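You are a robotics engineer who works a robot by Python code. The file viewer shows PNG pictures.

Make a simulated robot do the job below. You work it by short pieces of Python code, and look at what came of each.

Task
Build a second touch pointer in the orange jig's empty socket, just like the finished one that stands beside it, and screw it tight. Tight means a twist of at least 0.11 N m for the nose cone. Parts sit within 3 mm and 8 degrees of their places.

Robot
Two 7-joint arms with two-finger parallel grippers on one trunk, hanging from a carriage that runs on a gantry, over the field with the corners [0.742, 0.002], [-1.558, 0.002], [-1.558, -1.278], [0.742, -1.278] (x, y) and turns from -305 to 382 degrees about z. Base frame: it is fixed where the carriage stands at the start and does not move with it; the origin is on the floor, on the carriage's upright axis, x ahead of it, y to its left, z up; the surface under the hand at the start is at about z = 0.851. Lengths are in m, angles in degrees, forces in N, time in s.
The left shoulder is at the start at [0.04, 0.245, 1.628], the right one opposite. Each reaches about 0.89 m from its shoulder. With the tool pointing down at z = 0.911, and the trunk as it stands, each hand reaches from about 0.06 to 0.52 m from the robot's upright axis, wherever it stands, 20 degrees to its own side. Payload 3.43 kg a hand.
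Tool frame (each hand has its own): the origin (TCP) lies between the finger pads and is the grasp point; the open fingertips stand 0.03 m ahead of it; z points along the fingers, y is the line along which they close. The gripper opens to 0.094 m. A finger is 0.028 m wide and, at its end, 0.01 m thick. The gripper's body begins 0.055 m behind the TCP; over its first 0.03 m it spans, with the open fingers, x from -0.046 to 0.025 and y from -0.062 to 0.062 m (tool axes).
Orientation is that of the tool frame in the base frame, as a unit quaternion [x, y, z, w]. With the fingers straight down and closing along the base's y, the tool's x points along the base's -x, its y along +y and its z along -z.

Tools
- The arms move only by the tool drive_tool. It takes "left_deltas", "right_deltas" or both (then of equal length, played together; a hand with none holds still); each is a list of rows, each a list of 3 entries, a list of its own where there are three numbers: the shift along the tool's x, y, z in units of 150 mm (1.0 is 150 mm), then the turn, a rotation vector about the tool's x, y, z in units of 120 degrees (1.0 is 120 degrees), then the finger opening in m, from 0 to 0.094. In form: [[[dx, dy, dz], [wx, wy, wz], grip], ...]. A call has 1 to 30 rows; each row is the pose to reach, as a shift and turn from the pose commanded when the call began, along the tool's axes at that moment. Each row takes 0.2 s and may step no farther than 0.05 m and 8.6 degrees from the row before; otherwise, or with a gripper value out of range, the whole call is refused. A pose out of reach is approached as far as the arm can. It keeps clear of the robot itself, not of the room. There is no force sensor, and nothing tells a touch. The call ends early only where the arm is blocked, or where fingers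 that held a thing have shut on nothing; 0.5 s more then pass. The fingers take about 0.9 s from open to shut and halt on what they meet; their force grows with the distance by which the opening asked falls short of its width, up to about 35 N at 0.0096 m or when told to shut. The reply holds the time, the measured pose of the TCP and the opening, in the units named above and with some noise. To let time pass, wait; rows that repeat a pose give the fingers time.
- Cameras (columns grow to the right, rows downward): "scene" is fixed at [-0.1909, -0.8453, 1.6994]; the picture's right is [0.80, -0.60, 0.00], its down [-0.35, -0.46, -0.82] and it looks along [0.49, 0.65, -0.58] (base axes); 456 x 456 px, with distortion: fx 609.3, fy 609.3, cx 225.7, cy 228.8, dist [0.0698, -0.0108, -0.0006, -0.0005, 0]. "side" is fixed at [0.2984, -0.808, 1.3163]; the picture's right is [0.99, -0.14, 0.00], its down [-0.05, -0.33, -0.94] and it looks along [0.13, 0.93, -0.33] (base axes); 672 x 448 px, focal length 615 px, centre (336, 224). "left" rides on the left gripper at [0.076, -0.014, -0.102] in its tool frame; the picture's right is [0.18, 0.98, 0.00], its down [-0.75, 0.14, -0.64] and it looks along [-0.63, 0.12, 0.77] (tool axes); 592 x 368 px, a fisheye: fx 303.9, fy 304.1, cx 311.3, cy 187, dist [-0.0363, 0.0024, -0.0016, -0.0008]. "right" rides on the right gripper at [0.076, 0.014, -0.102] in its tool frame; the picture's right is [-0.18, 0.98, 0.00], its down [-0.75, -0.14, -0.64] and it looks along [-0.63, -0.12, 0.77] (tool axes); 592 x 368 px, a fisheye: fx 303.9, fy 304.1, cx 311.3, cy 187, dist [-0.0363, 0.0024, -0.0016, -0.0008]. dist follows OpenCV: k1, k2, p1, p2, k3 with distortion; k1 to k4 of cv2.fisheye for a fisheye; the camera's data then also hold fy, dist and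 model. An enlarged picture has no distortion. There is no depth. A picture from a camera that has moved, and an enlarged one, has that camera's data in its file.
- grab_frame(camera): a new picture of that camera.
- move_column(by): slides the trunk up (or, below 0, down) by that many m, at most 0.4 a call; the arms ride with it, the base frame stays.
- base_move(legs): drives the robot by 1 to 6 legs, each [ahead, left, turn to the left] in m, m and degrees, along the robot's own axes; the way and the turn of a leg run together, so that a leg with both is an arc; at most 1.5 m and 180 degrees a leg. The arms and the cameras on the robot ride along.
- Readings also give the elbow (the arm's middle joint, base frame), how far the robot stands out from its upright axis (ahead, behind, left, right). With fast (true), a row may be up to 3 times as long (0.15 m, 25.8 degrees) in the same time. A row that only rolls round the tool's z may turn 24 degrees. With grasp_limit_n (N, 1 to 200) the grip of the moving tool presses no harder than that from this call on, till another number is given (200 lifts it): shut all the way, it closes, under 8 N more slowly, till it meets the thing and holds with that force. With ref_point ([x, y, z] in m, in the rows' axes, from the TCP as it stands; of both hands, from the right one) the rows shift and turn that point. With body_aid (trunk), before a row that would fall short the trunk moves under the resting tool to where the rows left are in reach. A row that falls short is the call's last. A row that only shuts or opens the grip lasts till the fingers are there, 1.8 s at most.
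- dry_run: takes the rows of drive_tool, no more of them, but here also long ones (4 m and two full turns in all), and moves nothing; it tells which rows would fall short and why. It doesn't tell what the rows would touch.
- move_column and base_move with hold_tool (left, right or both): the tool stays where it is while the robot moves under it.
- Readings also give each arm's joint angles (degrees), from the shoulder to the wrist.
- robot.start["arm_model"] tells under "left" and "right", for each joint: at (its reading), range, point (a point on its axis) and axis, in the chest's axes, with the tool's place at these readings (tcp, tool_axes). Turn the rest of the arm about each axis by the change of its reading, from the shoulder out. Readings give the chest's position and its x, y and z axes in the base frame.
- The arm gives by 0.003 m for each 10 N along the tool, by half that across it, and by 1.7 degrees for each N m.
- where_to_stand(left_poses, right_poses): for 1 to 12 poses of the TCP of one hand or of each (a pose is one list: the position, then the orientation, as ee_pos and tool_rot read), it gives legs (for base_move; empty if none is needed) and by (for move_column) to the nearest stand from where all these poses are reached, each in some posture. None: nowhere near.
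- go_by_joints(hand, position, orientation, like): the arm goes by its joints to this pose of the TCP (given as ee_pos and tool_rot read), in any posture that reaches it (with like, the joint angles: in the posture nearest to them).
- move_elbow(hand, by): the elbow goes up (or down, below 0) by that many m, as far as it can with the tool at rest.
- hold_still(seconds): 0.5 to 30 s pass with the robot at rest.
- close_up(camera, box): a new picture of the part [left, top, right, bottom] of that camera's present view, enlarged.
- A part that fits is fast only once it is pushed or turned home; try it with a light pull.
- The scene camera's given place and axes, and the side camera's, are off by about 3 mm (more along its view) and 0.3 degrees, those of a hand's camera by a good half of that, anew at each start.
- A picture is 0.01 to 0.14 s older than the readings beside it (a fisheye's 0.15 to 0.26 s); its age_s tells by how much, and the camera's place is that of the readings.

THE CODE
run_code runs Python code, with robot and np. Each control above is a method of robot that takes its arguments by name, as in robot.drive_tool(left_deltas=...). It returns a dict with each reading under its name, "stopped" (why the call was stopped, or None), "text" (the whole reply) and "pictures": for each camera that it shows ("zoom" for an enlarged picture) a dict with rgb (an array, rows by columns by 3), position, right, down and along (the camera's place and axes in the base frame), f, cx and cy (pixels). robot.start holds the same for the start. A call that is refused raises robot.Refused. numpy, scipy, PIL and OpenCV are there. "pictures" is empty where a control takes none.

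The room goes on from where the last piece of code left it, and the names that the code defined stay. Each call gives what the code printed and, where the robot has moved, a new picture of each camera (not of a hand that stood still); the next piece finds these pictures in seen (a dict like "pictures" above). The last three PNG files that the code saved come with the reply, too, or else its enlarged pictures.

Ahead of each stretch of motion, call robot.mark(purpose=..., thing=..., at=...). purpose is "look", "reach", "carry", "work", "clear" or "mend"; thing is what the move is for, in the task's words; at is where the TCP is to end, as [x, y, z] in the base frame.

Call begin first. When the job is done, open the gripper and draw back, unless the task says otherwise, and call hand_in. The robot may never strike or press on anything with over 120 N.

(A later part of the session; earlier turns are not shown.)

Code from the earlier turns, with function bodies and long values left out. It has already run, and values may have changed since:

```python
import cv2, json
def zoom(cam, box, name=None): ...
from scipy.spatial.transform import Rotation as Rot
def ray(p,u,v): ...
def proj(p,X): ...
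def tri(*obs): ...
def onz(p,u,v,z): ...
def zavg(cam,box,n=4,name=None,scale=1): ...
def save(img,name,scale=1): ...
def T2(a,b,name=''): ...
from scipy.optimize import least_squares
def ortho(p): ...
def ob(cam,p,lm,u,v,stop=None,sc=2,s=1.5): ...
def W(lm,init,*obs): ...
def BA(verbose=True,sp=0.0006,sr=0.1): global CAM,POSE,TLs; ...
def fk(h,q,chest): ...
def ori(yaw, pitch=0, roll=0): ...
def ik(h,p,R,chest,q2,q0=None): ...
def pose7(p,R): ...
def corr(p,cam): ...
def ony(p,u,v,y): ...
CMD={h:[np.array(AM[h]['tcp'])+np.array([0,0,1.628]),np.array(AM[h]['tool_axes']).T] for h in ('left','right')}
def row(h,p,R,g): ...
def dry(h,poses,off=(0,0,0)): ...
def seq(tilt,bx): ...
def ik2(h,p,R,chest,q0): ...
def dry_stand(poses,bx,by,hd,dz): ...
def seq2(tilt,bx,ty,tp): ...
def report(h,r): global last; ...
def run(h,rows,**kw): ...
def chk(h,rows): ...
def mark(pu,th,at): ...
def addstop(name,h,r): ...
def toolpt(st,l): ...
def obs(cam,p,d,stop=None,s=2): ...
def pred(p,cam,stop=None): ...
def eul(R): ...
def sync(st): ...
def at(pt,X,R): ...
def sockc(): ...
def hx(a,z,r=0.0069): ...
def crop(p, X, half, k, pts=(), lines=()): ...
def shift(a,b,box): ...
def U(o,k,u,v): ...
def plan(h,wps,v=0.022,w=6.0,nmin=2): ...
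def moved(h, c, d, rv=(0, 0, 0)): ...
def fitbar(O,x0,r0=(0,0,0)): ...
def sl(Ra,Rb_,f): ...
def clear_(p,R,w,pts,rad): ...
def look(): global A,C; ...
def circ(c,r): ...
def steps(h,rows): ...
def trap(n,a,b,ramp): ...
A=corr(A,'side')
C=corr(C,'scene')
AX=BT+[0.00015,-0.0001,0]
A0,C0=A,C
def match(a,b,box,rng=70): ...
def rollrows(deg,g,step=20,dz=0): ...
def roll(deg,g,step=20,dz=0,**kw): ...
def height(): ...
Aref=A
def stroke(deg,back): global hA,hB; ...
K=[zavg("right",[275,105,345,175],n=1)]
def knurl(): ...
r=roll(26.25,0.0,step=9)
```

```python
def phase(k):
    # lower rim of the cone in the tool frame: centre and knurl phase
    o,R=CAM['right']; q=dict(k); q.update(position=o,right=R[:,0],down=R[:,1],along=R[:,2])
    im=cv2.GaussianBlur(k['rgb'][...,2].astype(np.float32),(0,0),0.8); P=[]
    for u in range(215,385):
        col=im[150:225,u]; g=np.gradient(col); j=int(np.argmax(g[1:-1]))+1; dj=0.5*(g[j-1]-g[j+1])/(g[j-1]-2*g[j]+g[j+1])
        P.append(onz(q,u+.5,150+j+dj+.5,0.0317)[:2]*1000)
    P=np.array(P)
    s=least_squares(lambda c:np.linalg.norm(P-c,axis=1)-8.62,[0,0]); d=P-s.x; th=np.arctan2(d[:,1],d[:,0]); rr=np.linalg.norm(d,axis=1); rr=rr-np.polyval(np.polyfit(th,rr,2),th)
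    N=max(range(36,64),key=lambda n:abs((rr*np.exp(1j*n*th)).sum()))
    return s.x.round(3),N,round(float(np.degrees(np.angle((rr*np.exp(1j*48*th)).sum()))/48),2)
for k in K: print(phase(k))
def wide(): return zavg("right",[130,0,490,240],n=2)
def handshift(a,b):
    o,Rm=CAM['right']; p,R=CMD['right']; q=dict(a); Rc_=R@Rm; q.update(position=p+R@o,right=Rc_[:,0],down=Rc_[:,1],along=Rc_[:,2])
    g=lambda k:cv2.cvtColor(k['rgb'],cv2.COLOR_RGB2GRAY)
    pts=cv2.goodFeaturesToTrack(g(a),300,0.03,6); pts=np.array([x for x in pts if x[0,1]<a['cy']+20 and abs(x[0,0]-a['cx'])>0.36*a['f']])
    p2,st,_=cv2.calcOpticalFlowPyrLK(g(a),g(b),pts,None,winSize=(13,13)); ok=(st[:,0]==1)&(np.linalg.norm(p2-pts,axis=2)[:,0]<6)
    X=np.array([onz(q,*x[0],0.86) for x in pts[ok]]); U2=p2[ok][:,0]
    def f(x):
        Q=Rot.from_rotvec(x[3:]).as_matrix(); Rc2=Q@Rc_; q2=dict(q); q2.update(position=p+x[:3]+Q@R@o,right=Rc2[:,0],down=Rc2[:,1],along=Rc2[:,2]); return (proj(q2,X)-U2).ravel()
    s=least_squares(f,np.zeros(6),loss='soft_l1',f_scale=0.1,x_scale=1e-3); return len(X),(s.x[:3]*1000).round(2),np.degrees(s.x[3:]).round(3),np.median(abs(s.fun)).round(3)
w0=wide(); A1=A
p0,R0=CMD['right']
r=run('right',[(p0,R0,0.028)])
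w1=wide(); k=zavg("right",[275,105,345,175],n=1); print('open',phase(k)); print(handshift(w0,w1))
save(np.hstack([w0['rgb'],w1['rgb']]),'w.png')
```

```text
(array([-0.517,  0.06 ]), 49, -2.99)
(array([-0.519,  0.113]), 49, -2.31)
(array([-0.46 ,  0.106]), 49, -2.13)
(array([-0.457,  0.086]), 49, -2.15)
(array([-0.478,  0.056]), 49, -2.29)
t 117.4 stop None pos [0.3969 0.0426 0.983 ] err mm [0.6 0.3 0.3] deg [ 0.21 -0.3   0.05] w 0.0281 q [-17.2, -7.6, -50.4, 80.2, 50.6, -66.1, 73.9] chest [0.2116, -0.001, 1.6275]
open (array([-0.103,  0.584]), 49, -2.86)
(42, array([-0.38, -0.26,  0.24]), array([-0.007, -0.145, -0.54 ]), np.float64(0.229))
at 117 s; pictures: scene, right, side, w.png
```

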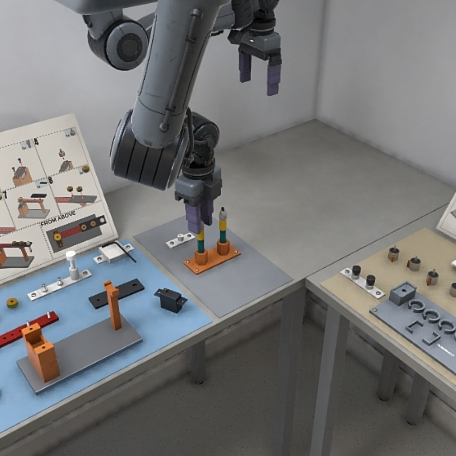

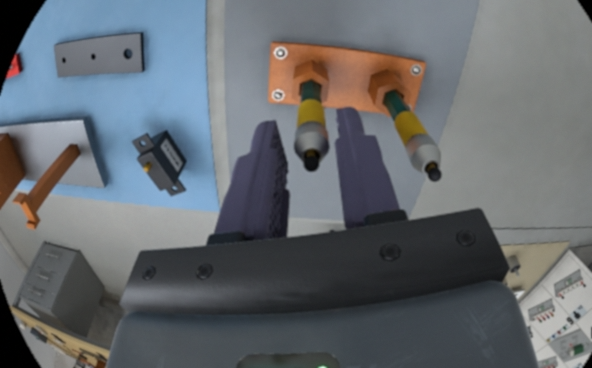

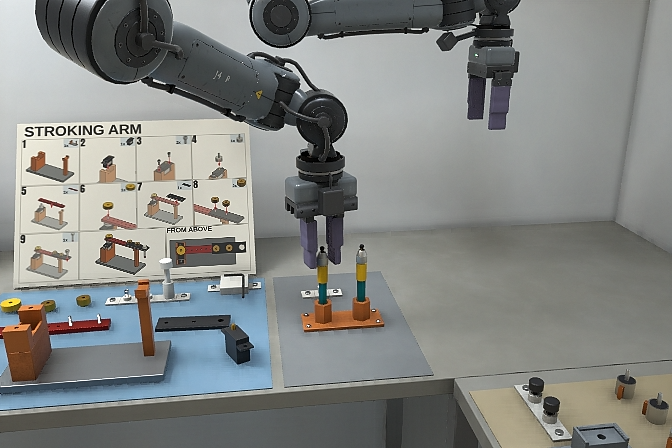

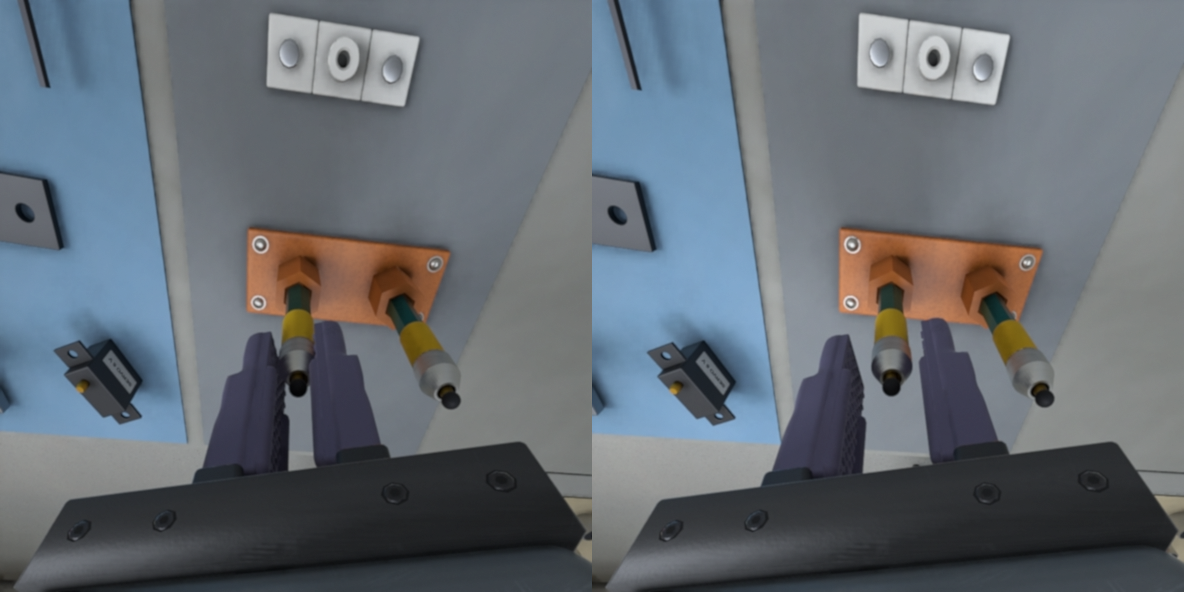

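```python
C1=C; look()
g=lambda k:cv2.cvtColor(k['rgb'],cv2.COLOR_RGB2GRAY)
p,R=CMD['right']; O=[]
for name,box,Xt in (('scr a',(172,118,198,143),[-.0243,-.039,-.0637]),('scr b',(206,95,229,120),[-.0243,-.0215,-.0637]),('far box corner',(315,70,345,105),[-.046,.015,-.068]),('box near corner',(265,108,295,130),[-.046,-.015,-.068]),('body left',(50,85,80,125),[.024,-.049,-.057])):
    d=shift(C1,C,box); print(name,d,proj(C,p+R@Xt)); O.append((np.array(Xt),d))
def f(x):
    Q=Rot.from_rotvec([0,0,x[2]]).as_matrix()
    return np.concatenate([proj(C,p+Q@R@X)-proj(C,p+R@X)+x[:2]-d for X,d in O])
s=least_squares(f,[0,0,0]); print(s.x[:2],np.degrees(s.x[2]),s.fun.round(2))
print(height())
save(np.hstack([crop(A,AX+[0,0,.002],70,6)[0],crop(A,AX+[.0597,0,.002],70,6)[0]]),'a.png')
```

```text
scr a [-0.77    0.9876] [185.3433 129.4924]
scr b [-0.6767  1.1006] [218.7078 106.6397]
far box corner [-0.2757  1.1469] [337.0575  69.7476]
box near corner [11.0729 -6.2454] [281.8866 108.2497]
body left [-0.3514  0.6659] [ 55.5944 112.5992]
[-0.6935 -0.2156] 1.5310654880466497 [ 3.78 -1.06  2.55 -1.62  0.81 -3.3  -8.55  4.79  1.41  1.19]
(np.float64(-0.07), (14.125, 13.875, 0.48, 0.94))
at 117 s; pictures: A.png, C.png, a.png
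```

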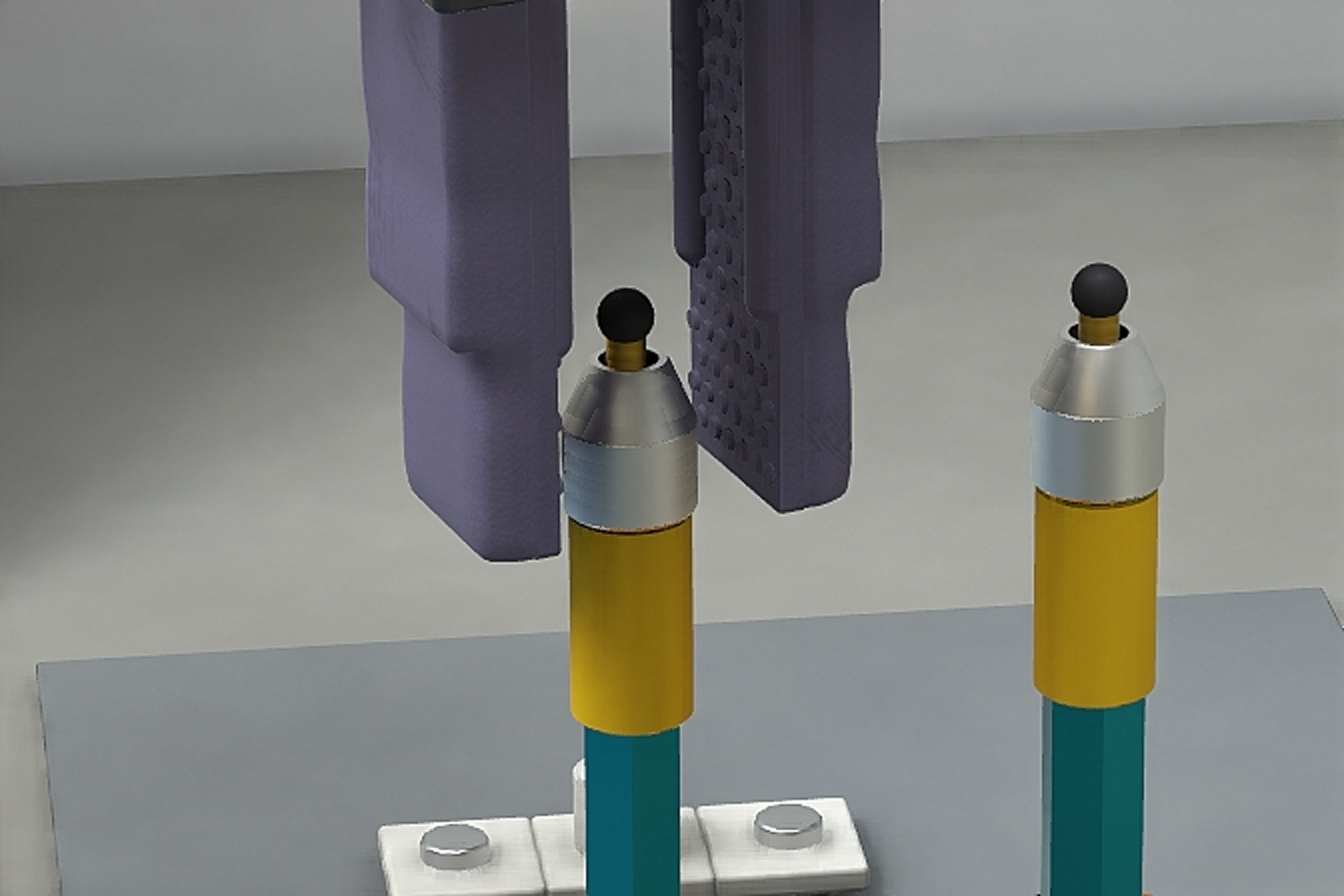

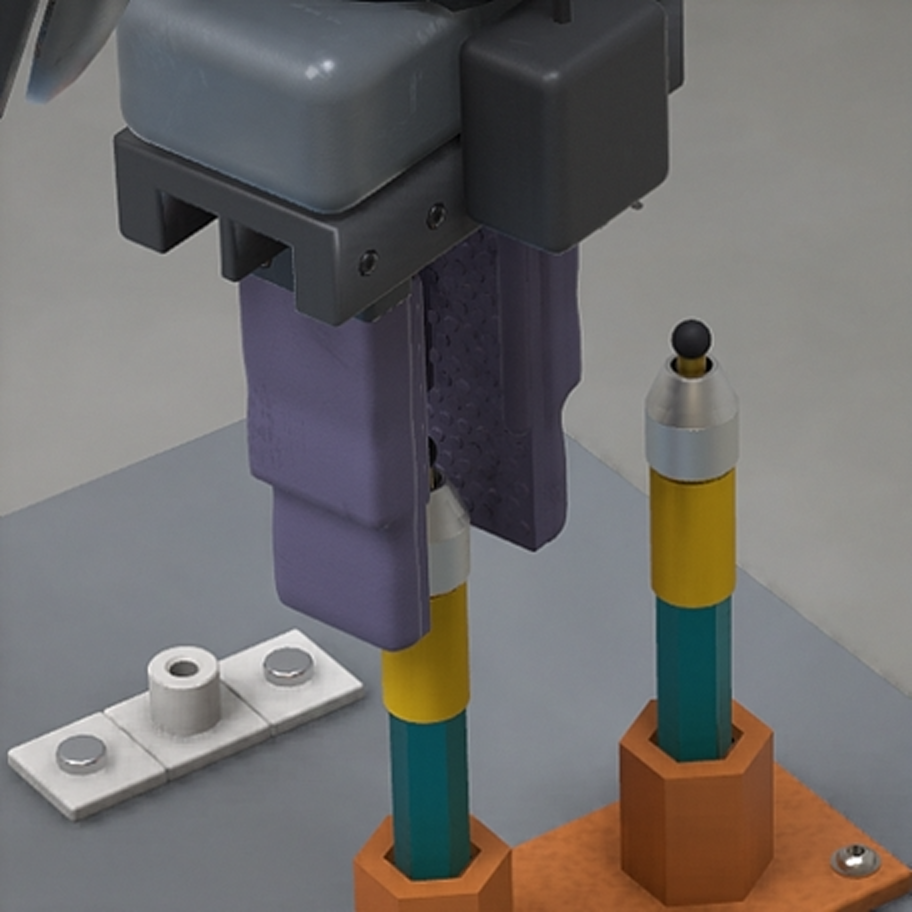

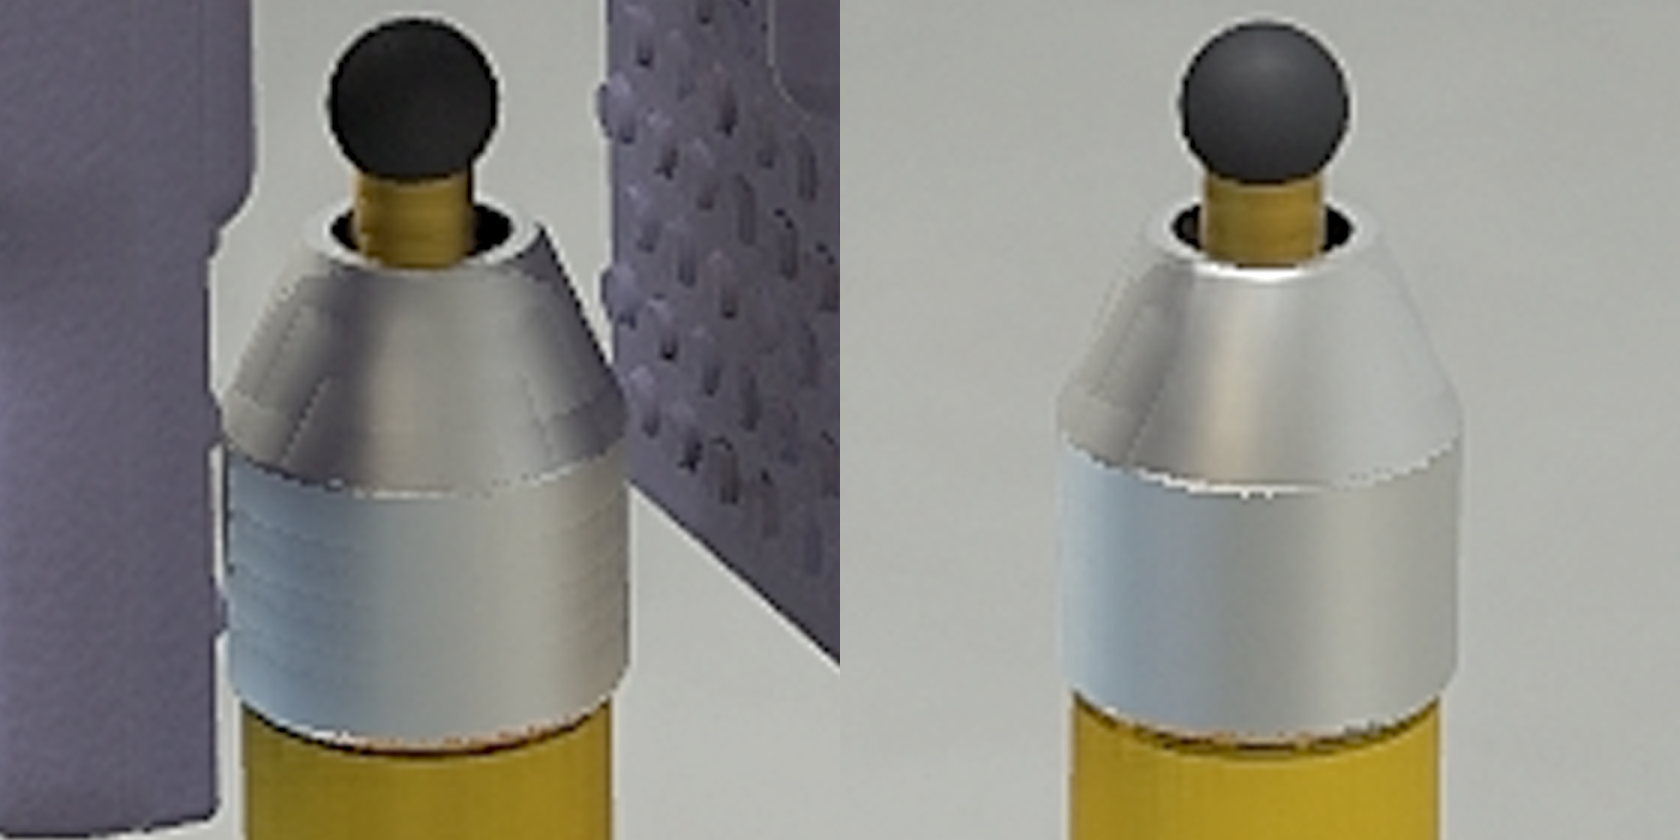

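```python
r=roll(-150,0.028,step=22,dz=-0.0004)
p0,R0=CMD['right']
r=run('right',[(p0,R0,0.0)])
K=[zavg("right",[275,105,345,175],n=1)]; print(phase(K[-1]))
r=roll(26.25,0.0,step=9,dz=0.0004)
K.append(zavg("right",[275,105,345,175],n=1)); print(phase(K[-1])); knurl(); look()
```

```text
t 119.9 stop None pos [0.3944 0.042  0.9833] err mm [-1.9 -0.3  0.2] deg [ 0.05 -0.25  0.24] w 0.0281 q [-0.6, 9.1, -64.7, 85.0, -13.2, -76.0, 1.3] chest [0.2115, -0.001, 1.6275]
["right joints allow a turn about the tool's z of: [150.0, -290.0]"] yaw [76.4 -0.   0. ]
t 121.4 stop None pos [0.3963 0.0408 0.9822] err mm [-0.  -1.5 -0.9] deg [ 0.05 -0.25  0.24] w 0.0163 q [-0.6, 9.1, -64.6, 85.0, -13.3, -76.0, 1.3] chest [0.2116, -0.001, 1.6275]
(array([-1.371,  0.096]), 49, -2.8)
t 122.9 stop None pos [0.3961 0.0408 0.9821] err mm [-0.2 -1.5 -0.6] deg [ 0.04 -0.36  0.45] w 0.0163 q [-3.7, 8.2, -63.5, 85.4, -0.5, -76.2, 13.9] chest [0.2115, -0.0011, 1.6275]
["right joints allow a turn about the tool's z of: [120.0, -310.0]"] yaw [50.1 -0.   0. ]
(array([-1.378,  0.112]), 49, -2.67)
at 123 s; pictures: scene, right, side, hh.png, A.png, C.png
```

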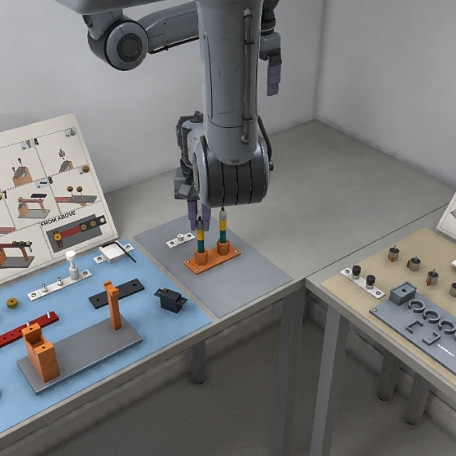

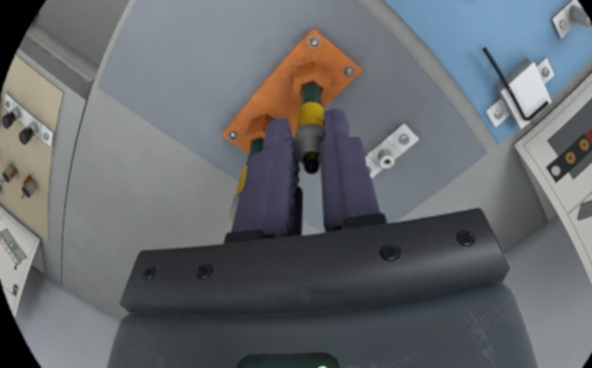

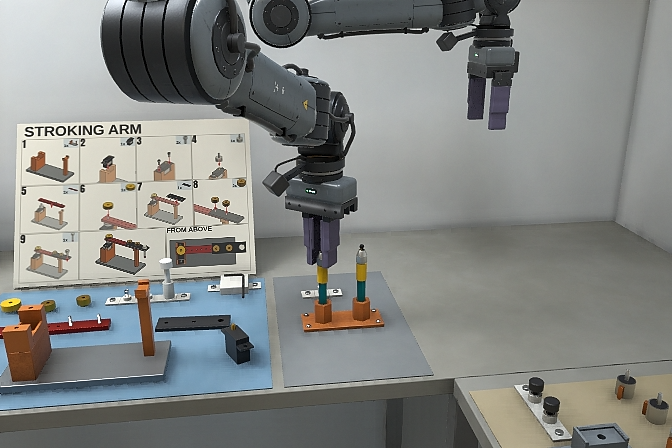

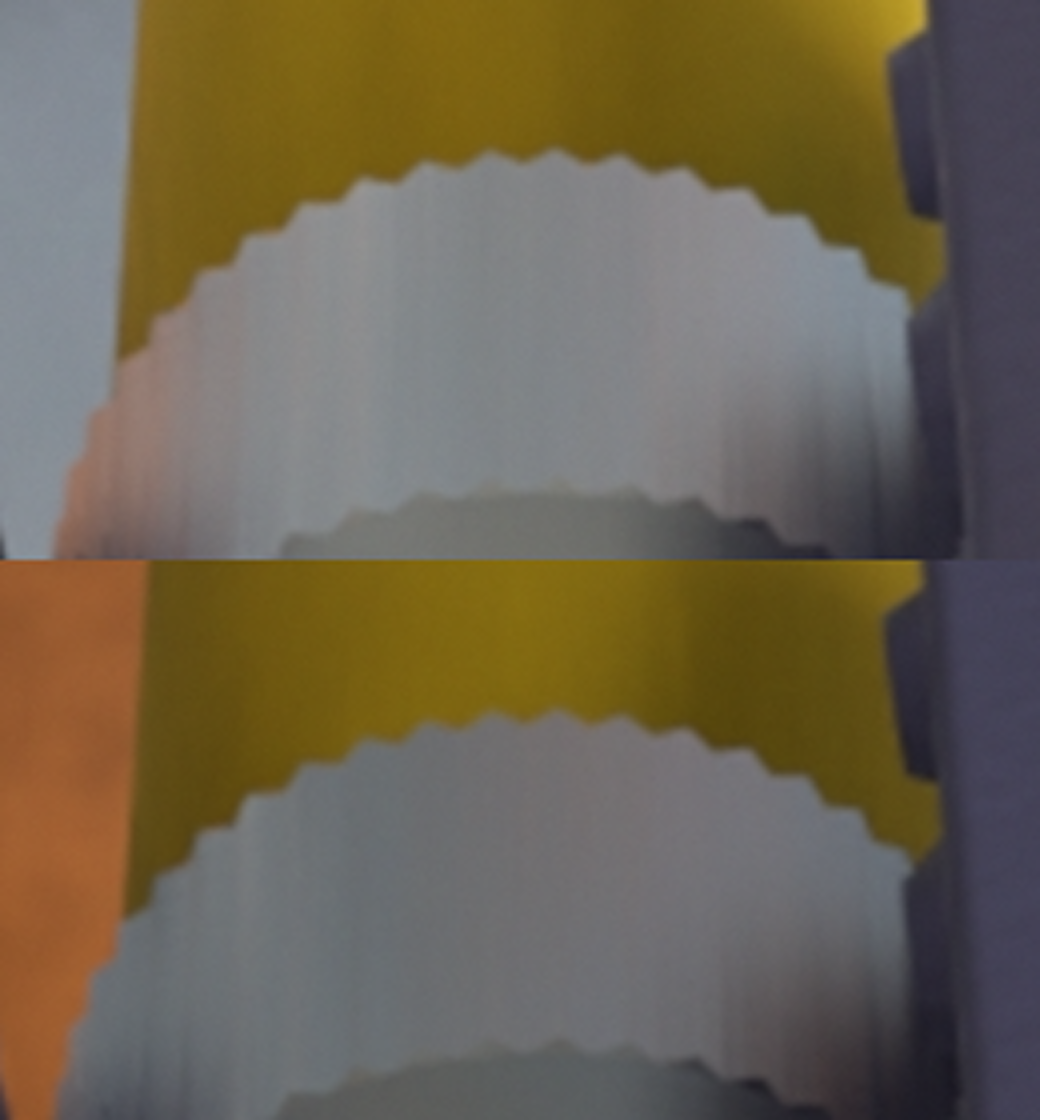

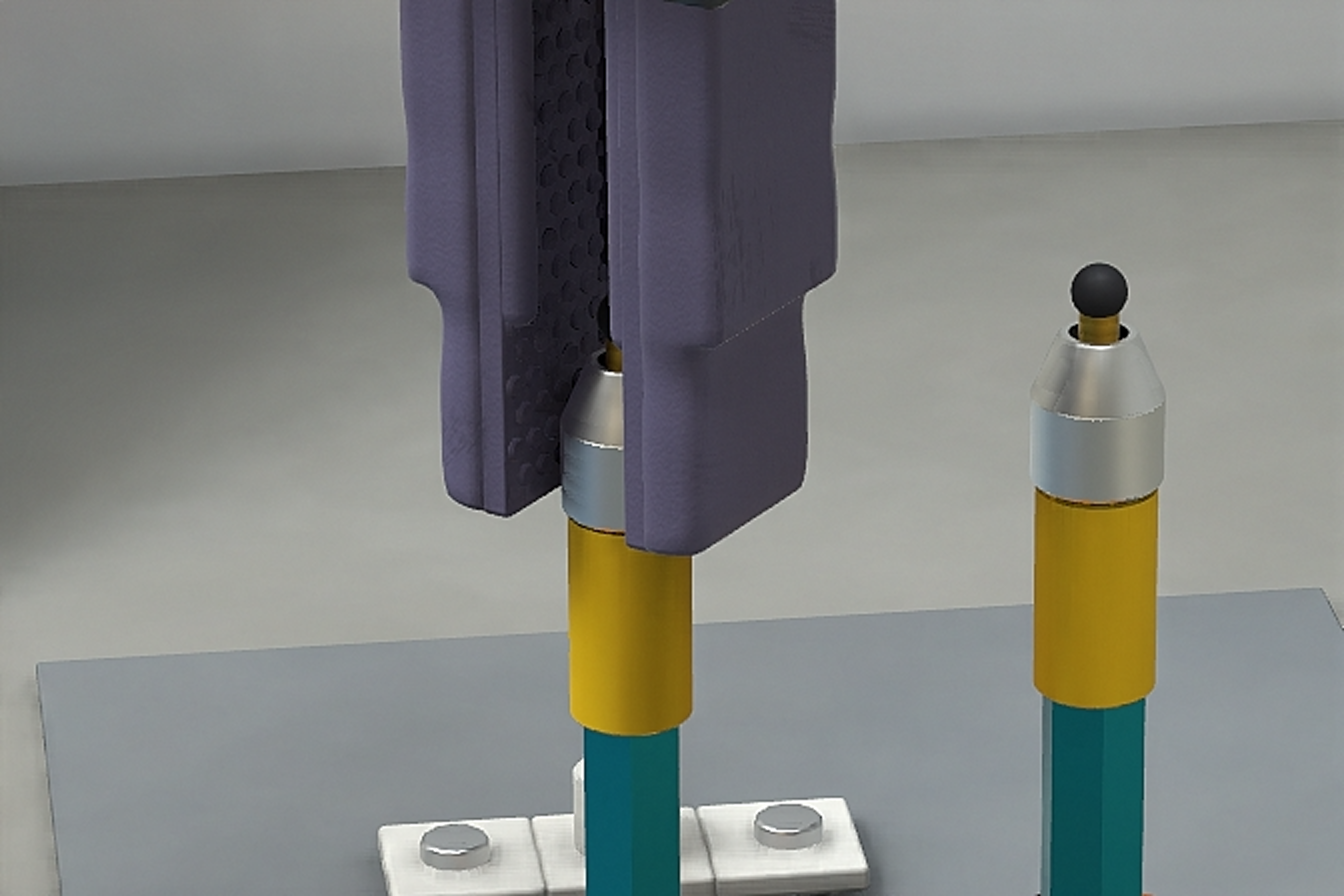

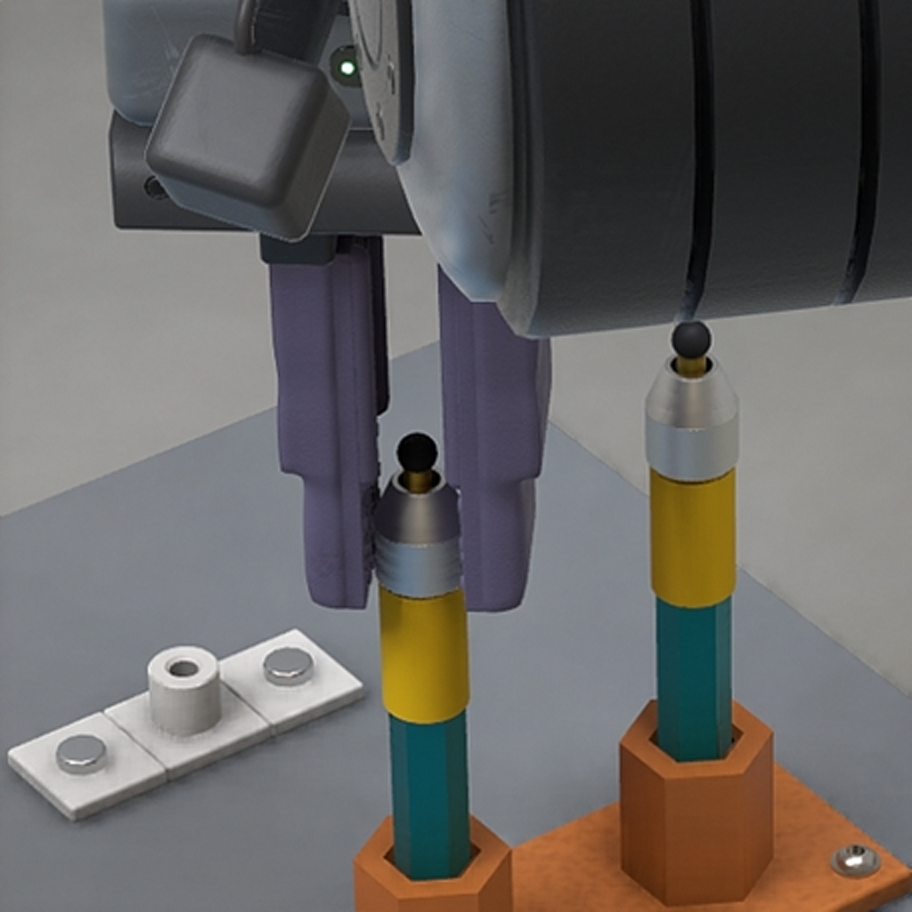

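```python
for i in range(3):
    ph0=phase(K[-1])[2]
    r=roll(33.75,0.0,step=9,dz=0.00008)
    if r is None or r['stopped']: break
    K.append(zavg("right",[275,105,345,175],n=1)); ph=phase(K[-1]); print(ph)
    if abs((ph[2]-ph0+3.75)%7.5-3.75)>0.45: print('slip'); break
knurl(); look()
```

```text
t 124.8 stop None pos [0.3964 0.0411 0.982 ] err mm [ 0.1 -1.2 -0.6] deg [ 0.03 -0.23  0.32] w 0.0163 q [-7.2, 5.7, -61.9, 84.8, 15.8, -75.8, 30.0] chest [0.2114, -0.0009, 1.6275]
["right joints allow a turn about the tool's z of: [90.0, -350.0]"] yaw [16.4 -0.   0. ]
(array([-1.337,  0.122]), 49, -2.52)
t 126.5 stop None pos [0.3962 0.0427 0.9821] err mm [-0.1  0.4 -0.4] deg [-0.28 -0.31  0.02] w 0.0163 q [-9.9, 2.3, -60.2, 83.2, 29.7, -74.3, 48.5] chest [0.211, -0.0012, 1.6277]
["right joints allow a turn about the tool's z of: [60.0, -360.0]"] yaw [-17.4  -0.    0. ]
(array([-1.332,  0.103]), 49, -2.48)
t 128.3 stop None pos [0.3962 0.0426 0.982 ] err mm [-0.1  0.3 -0.4] deg [-0.09 -0.46  0.21] w 0.0163 q [-14.2, -3.1, -55.3, 81.2, 44.0, -70.0, 62.9] chest [0.2111, -0.0011, 1.6277]
["right joints allow a turn about the tool's z of: [20.0, -360.0]"] yaw [-51.1  -0.    0. ]
(array([-1.322,  0.093]), 49, -2.75)
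at 128 s; pictures: scene, right, side, hh.png, A.png, C.png
```

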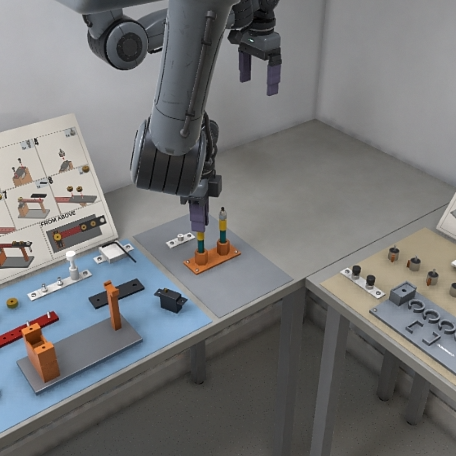

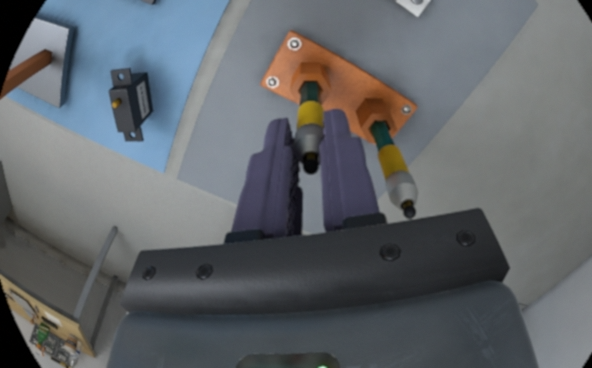

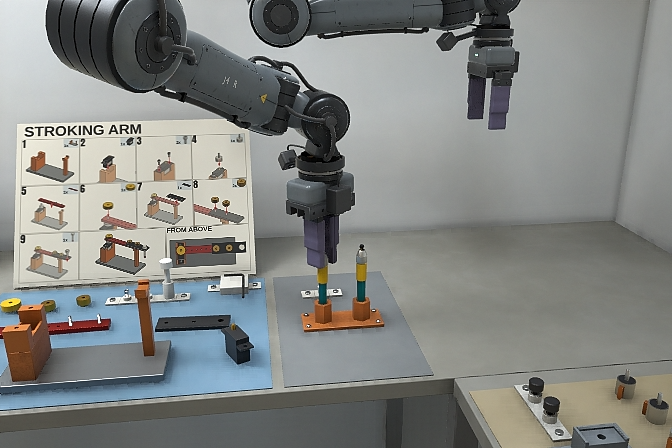

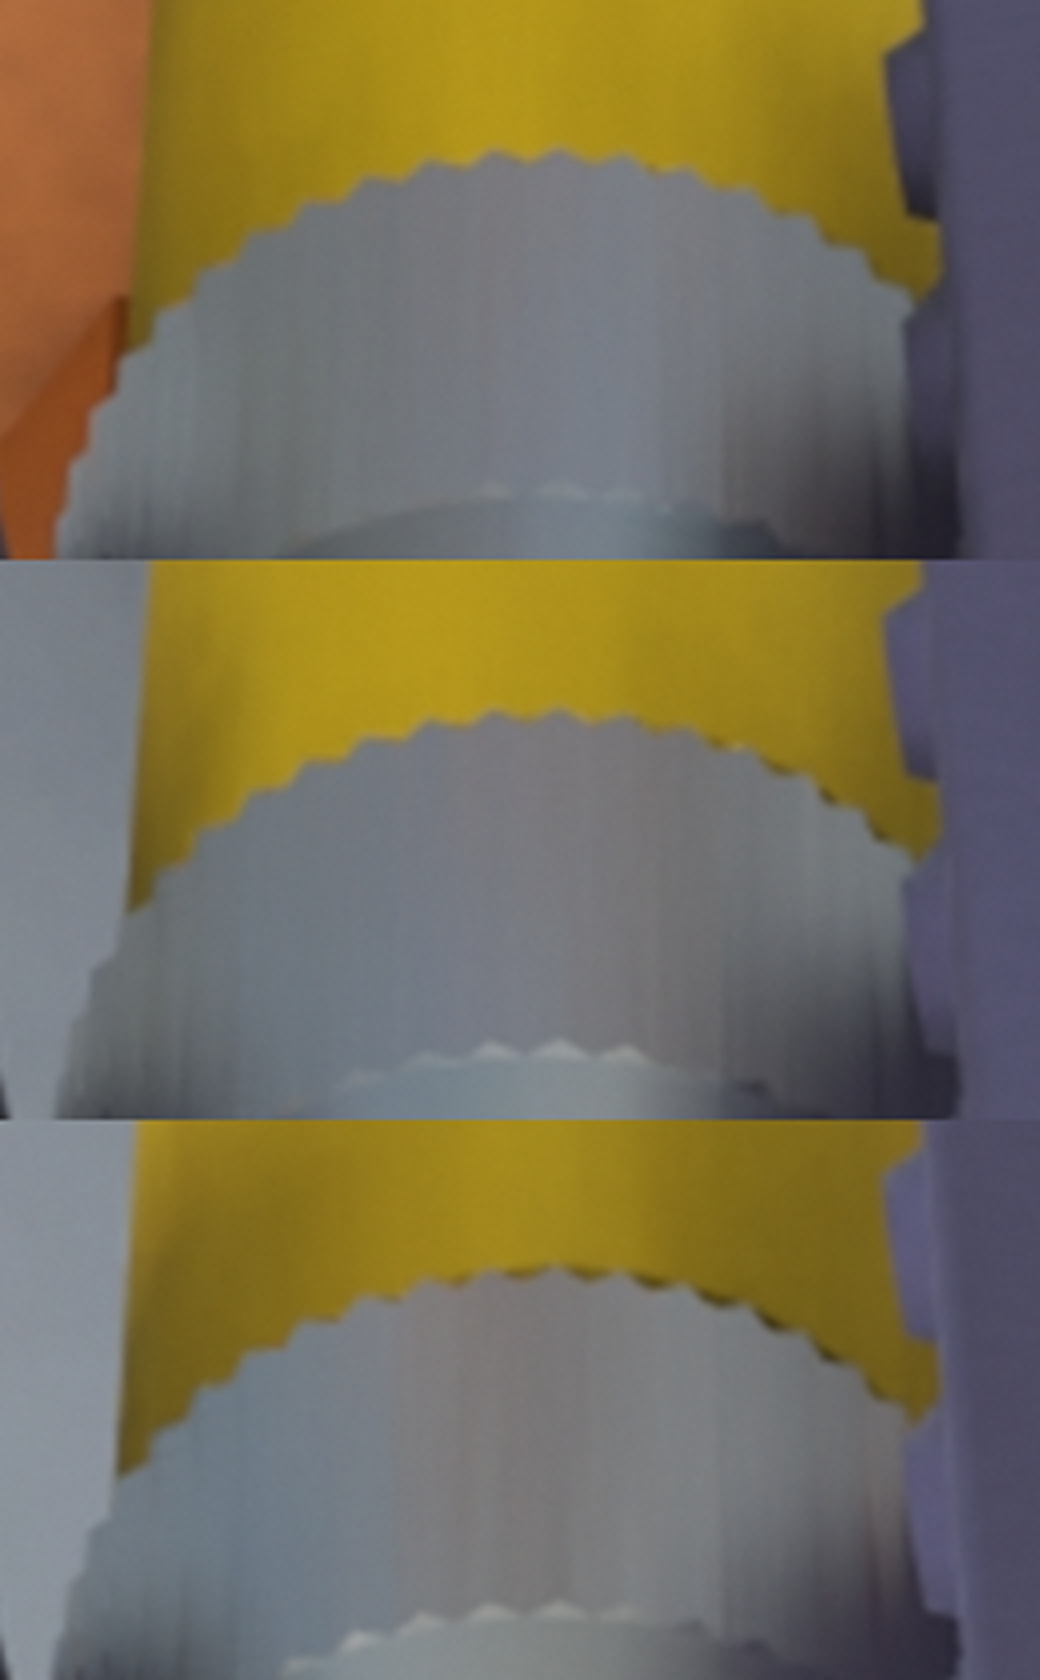

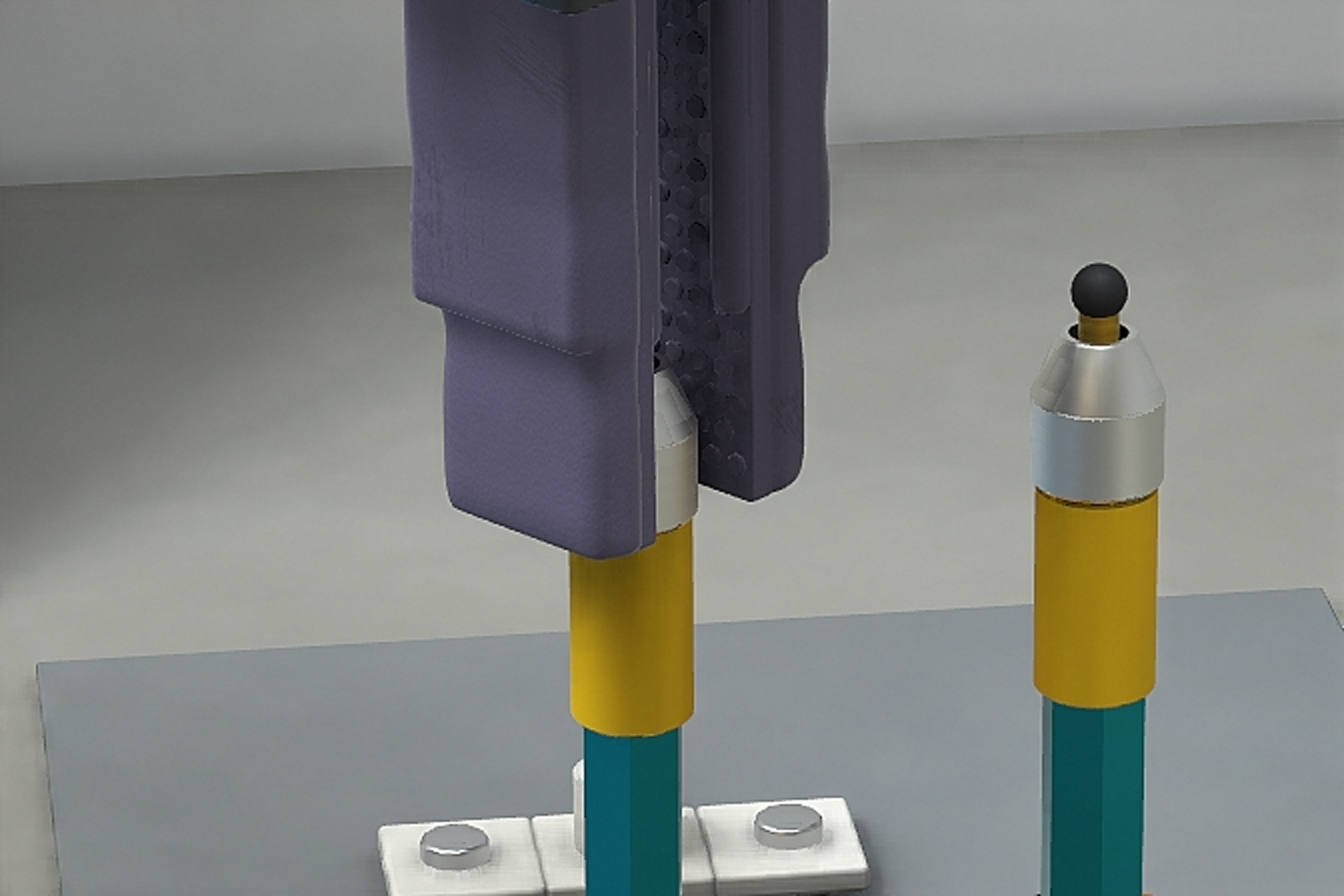

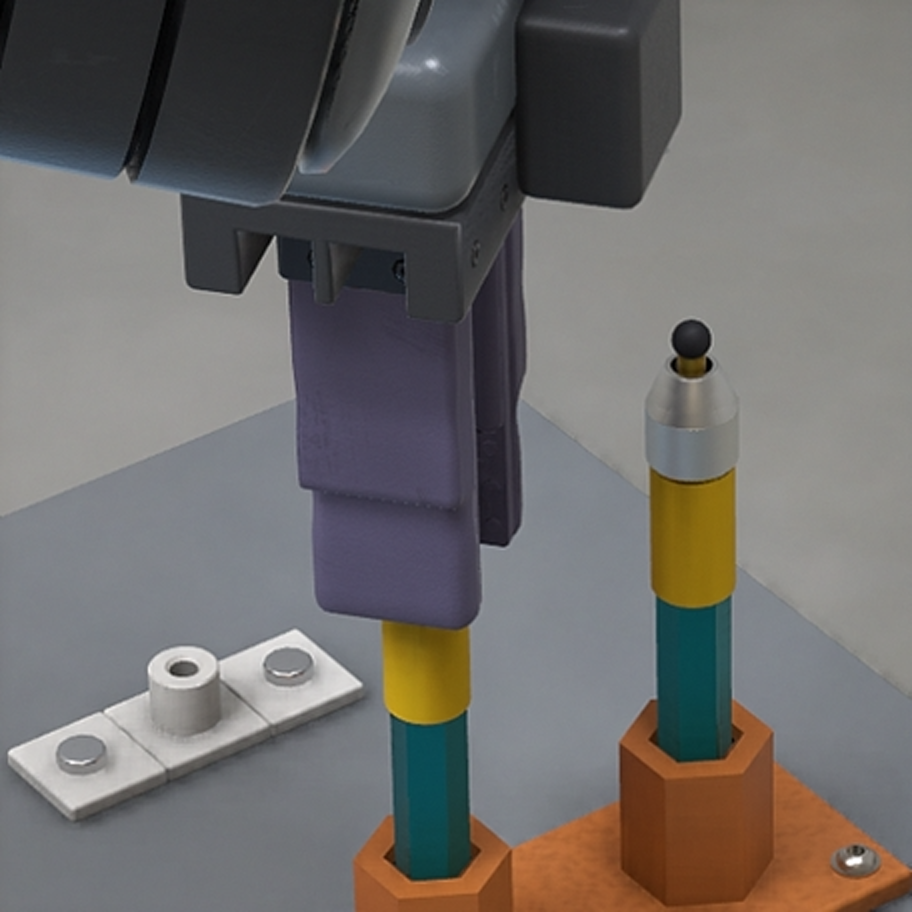

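```python
A_now=corr(zavg("side",[270,222,382,297],n=4),'side')
def prof(P): return P['rgb'][385:440,285:348].astype(float).mean(0)
for n,P in (('ref',Aref),('prev',A1),('now',A_now)):
    pr=prof(P); d=np.linalg.norm(np.diff(pr,axis=0),axis=1); print(n,[(285+i+1,int(x)) for i,x in enumerate(d) if x>6])
save(np.hstack([cv2.resize(P['rgb'][170:448,275:360],None,fx=4,fy=4,interpolation=cv2.INTER_CUBIC) for P in (Aref,A1,A_now)]+[cv2.resize(A_now['rgb'][156:434,507:592],None,fx=4,fy=4,interpolation=cv2.INTER_CUBIC)]),'a.png')
hs=zavg("right",[280,50,350,120],n=2,name='h9.png',scale=1.5)
```

```text
ref [(286, 21), (287, 20), (288, 17), (291, 19), (292, 46), (293, 197), (294, 28), (295, 8), (316, 17), (338, 7), (339, 23), (340, 195), (341, 17), (347, 6)]
prev [(286, 17), (287, 15), (288, 16), (291, 35), (292, 157), (293, 111), (294, 22), (316, 11), (338, 14), (339, 28), (340, 189), (341, 18), (347, 7)]
now [(286, 18), (287, 13), (288, 15), (291, 44), (292, 220), (293, 50), (294, 17), (315, 19), (338, 15), (339, 65), (340, 34), (341, 124), (342, 21), (347, 7)]
at 128 s; pictures: a.png, h9.png
```

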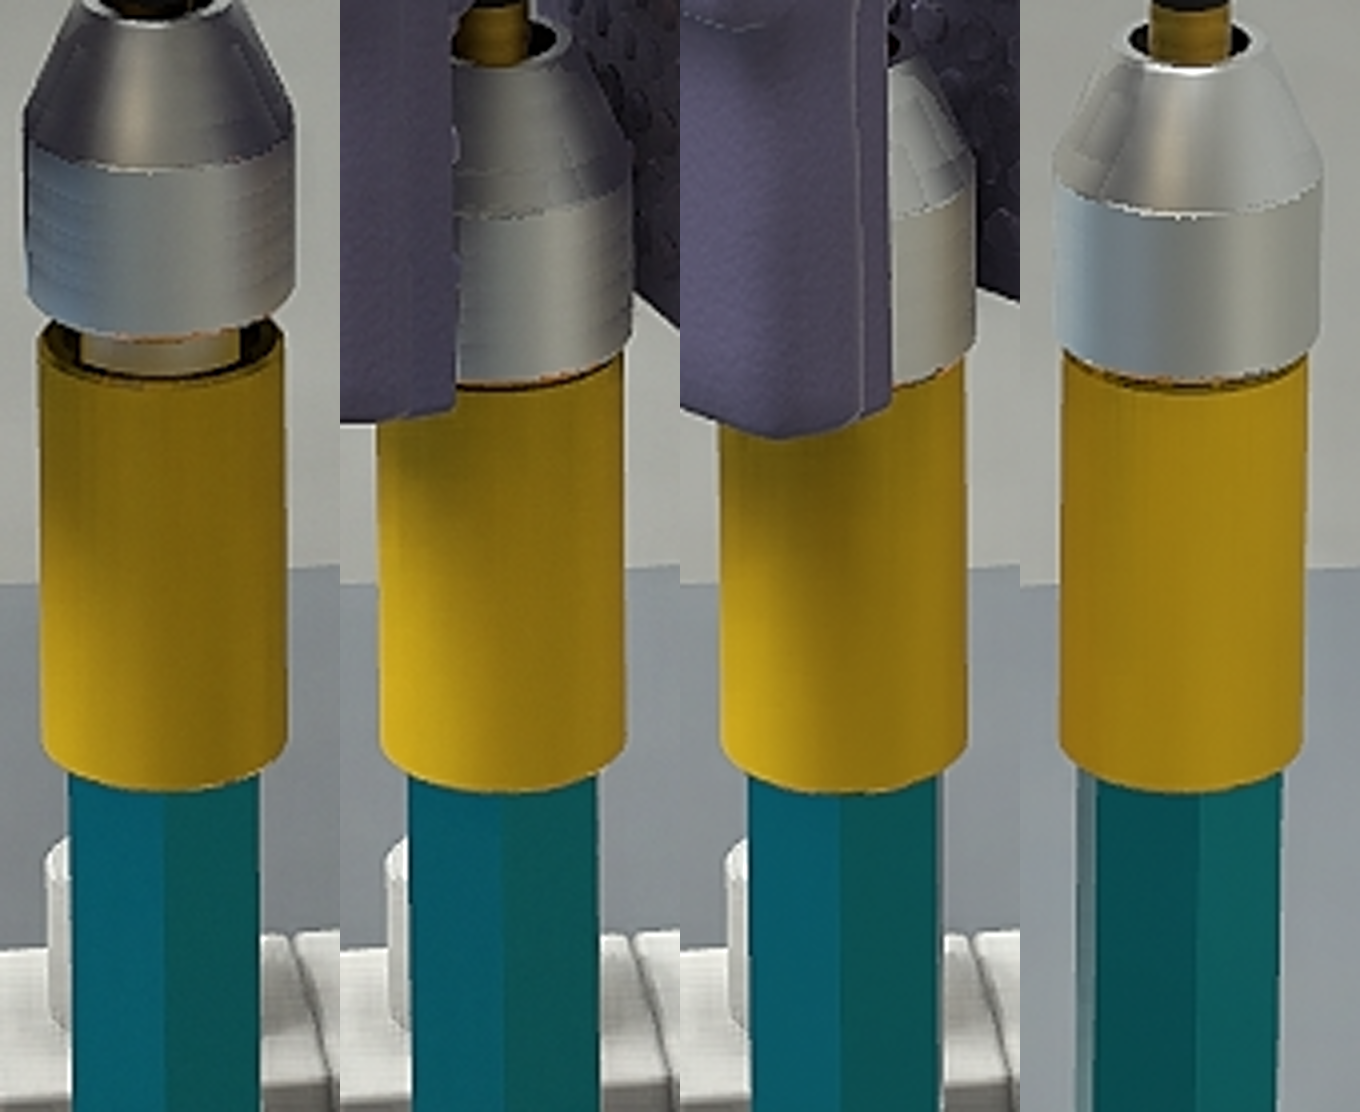

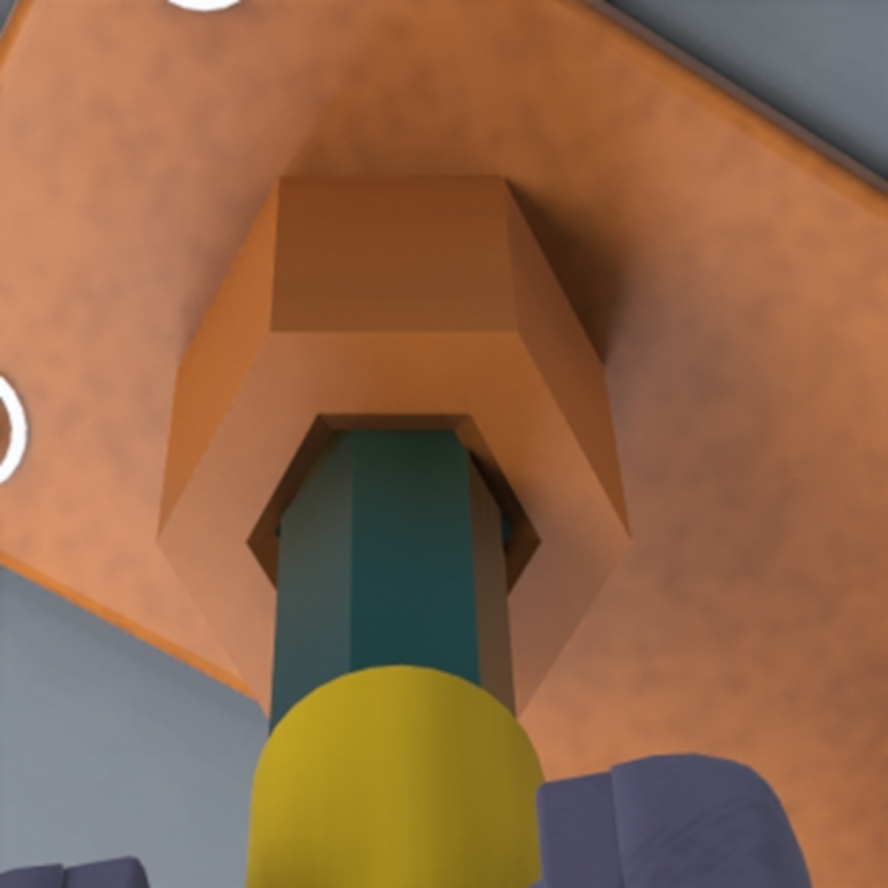

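```python
def twist(P):
    im=P['rgb'][380:446,283:350].astype(float); out=[]
    for rw in im:
        g1=np.abs(np.diff(rw[:,0])); g2=-np.diff(rw[:,2]-rw[:,1])
        def pk(g,a,b,w=2):
            j=a+int(np.argmax(g[a:b])); ii=np.arange(j-w,j+w+1); ww=np.maximum(g[ii],0); return (ii*ww).sum()/ww.sum()
        out.append([pk(g1,5,14,1),pk(g2,20,48)])
    l,m=np.mean(out,0); rr=0.00693*P['f']/((AX-[0,0,.05]-P['position'])@P['along'])
    f=lambda a: rr*(np.sin(np.radians(a))+max(np.sin(np.radians(60-a)),np.sin(np.radians(120-a))))-(m-l)
    from scipy.optimize import brentq
    return round(m-l,2),round(m+284,2)
for P in (A0,Aref,A1,A_now): print(twist(P))
r=roll(11.25,0.0,step=9)
K.append(zavg("right",[275,105,345,175],n=1)); print(phase(K[-1])); knurl(); look(); print(twist(A))
```

```text
(np.float64(28.0), np.float64(319.72))
(np.float64(23.44), np.float64(316.18))
(np.float64(23.26), np.float64(315.67))
(np.float64(22.83), np.float64(315.02))
t 129.5 stop None pos [0.3963 0.0427 0.9819] err mm [-0.   0.4 -0.5] deg [-0.02 -0.26  0.28] w 0.0163 q [-15.7, -5.6, -52.8, 80.4, 47.9, -68.1, 67.6] chest [0.2111, -0.0012, 1.6277]
["right joints allow a turn about the tool's z of: [10.0, -360.0]"] yaw [-62.4  -0.    0. ]
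(array([-1.337,  0.093]), 49, -2.87)
(np.float64(22.6), np.float64(314.62))
at 130 s; pictures: scene, right, side, hh.png, A.png, C.png
```

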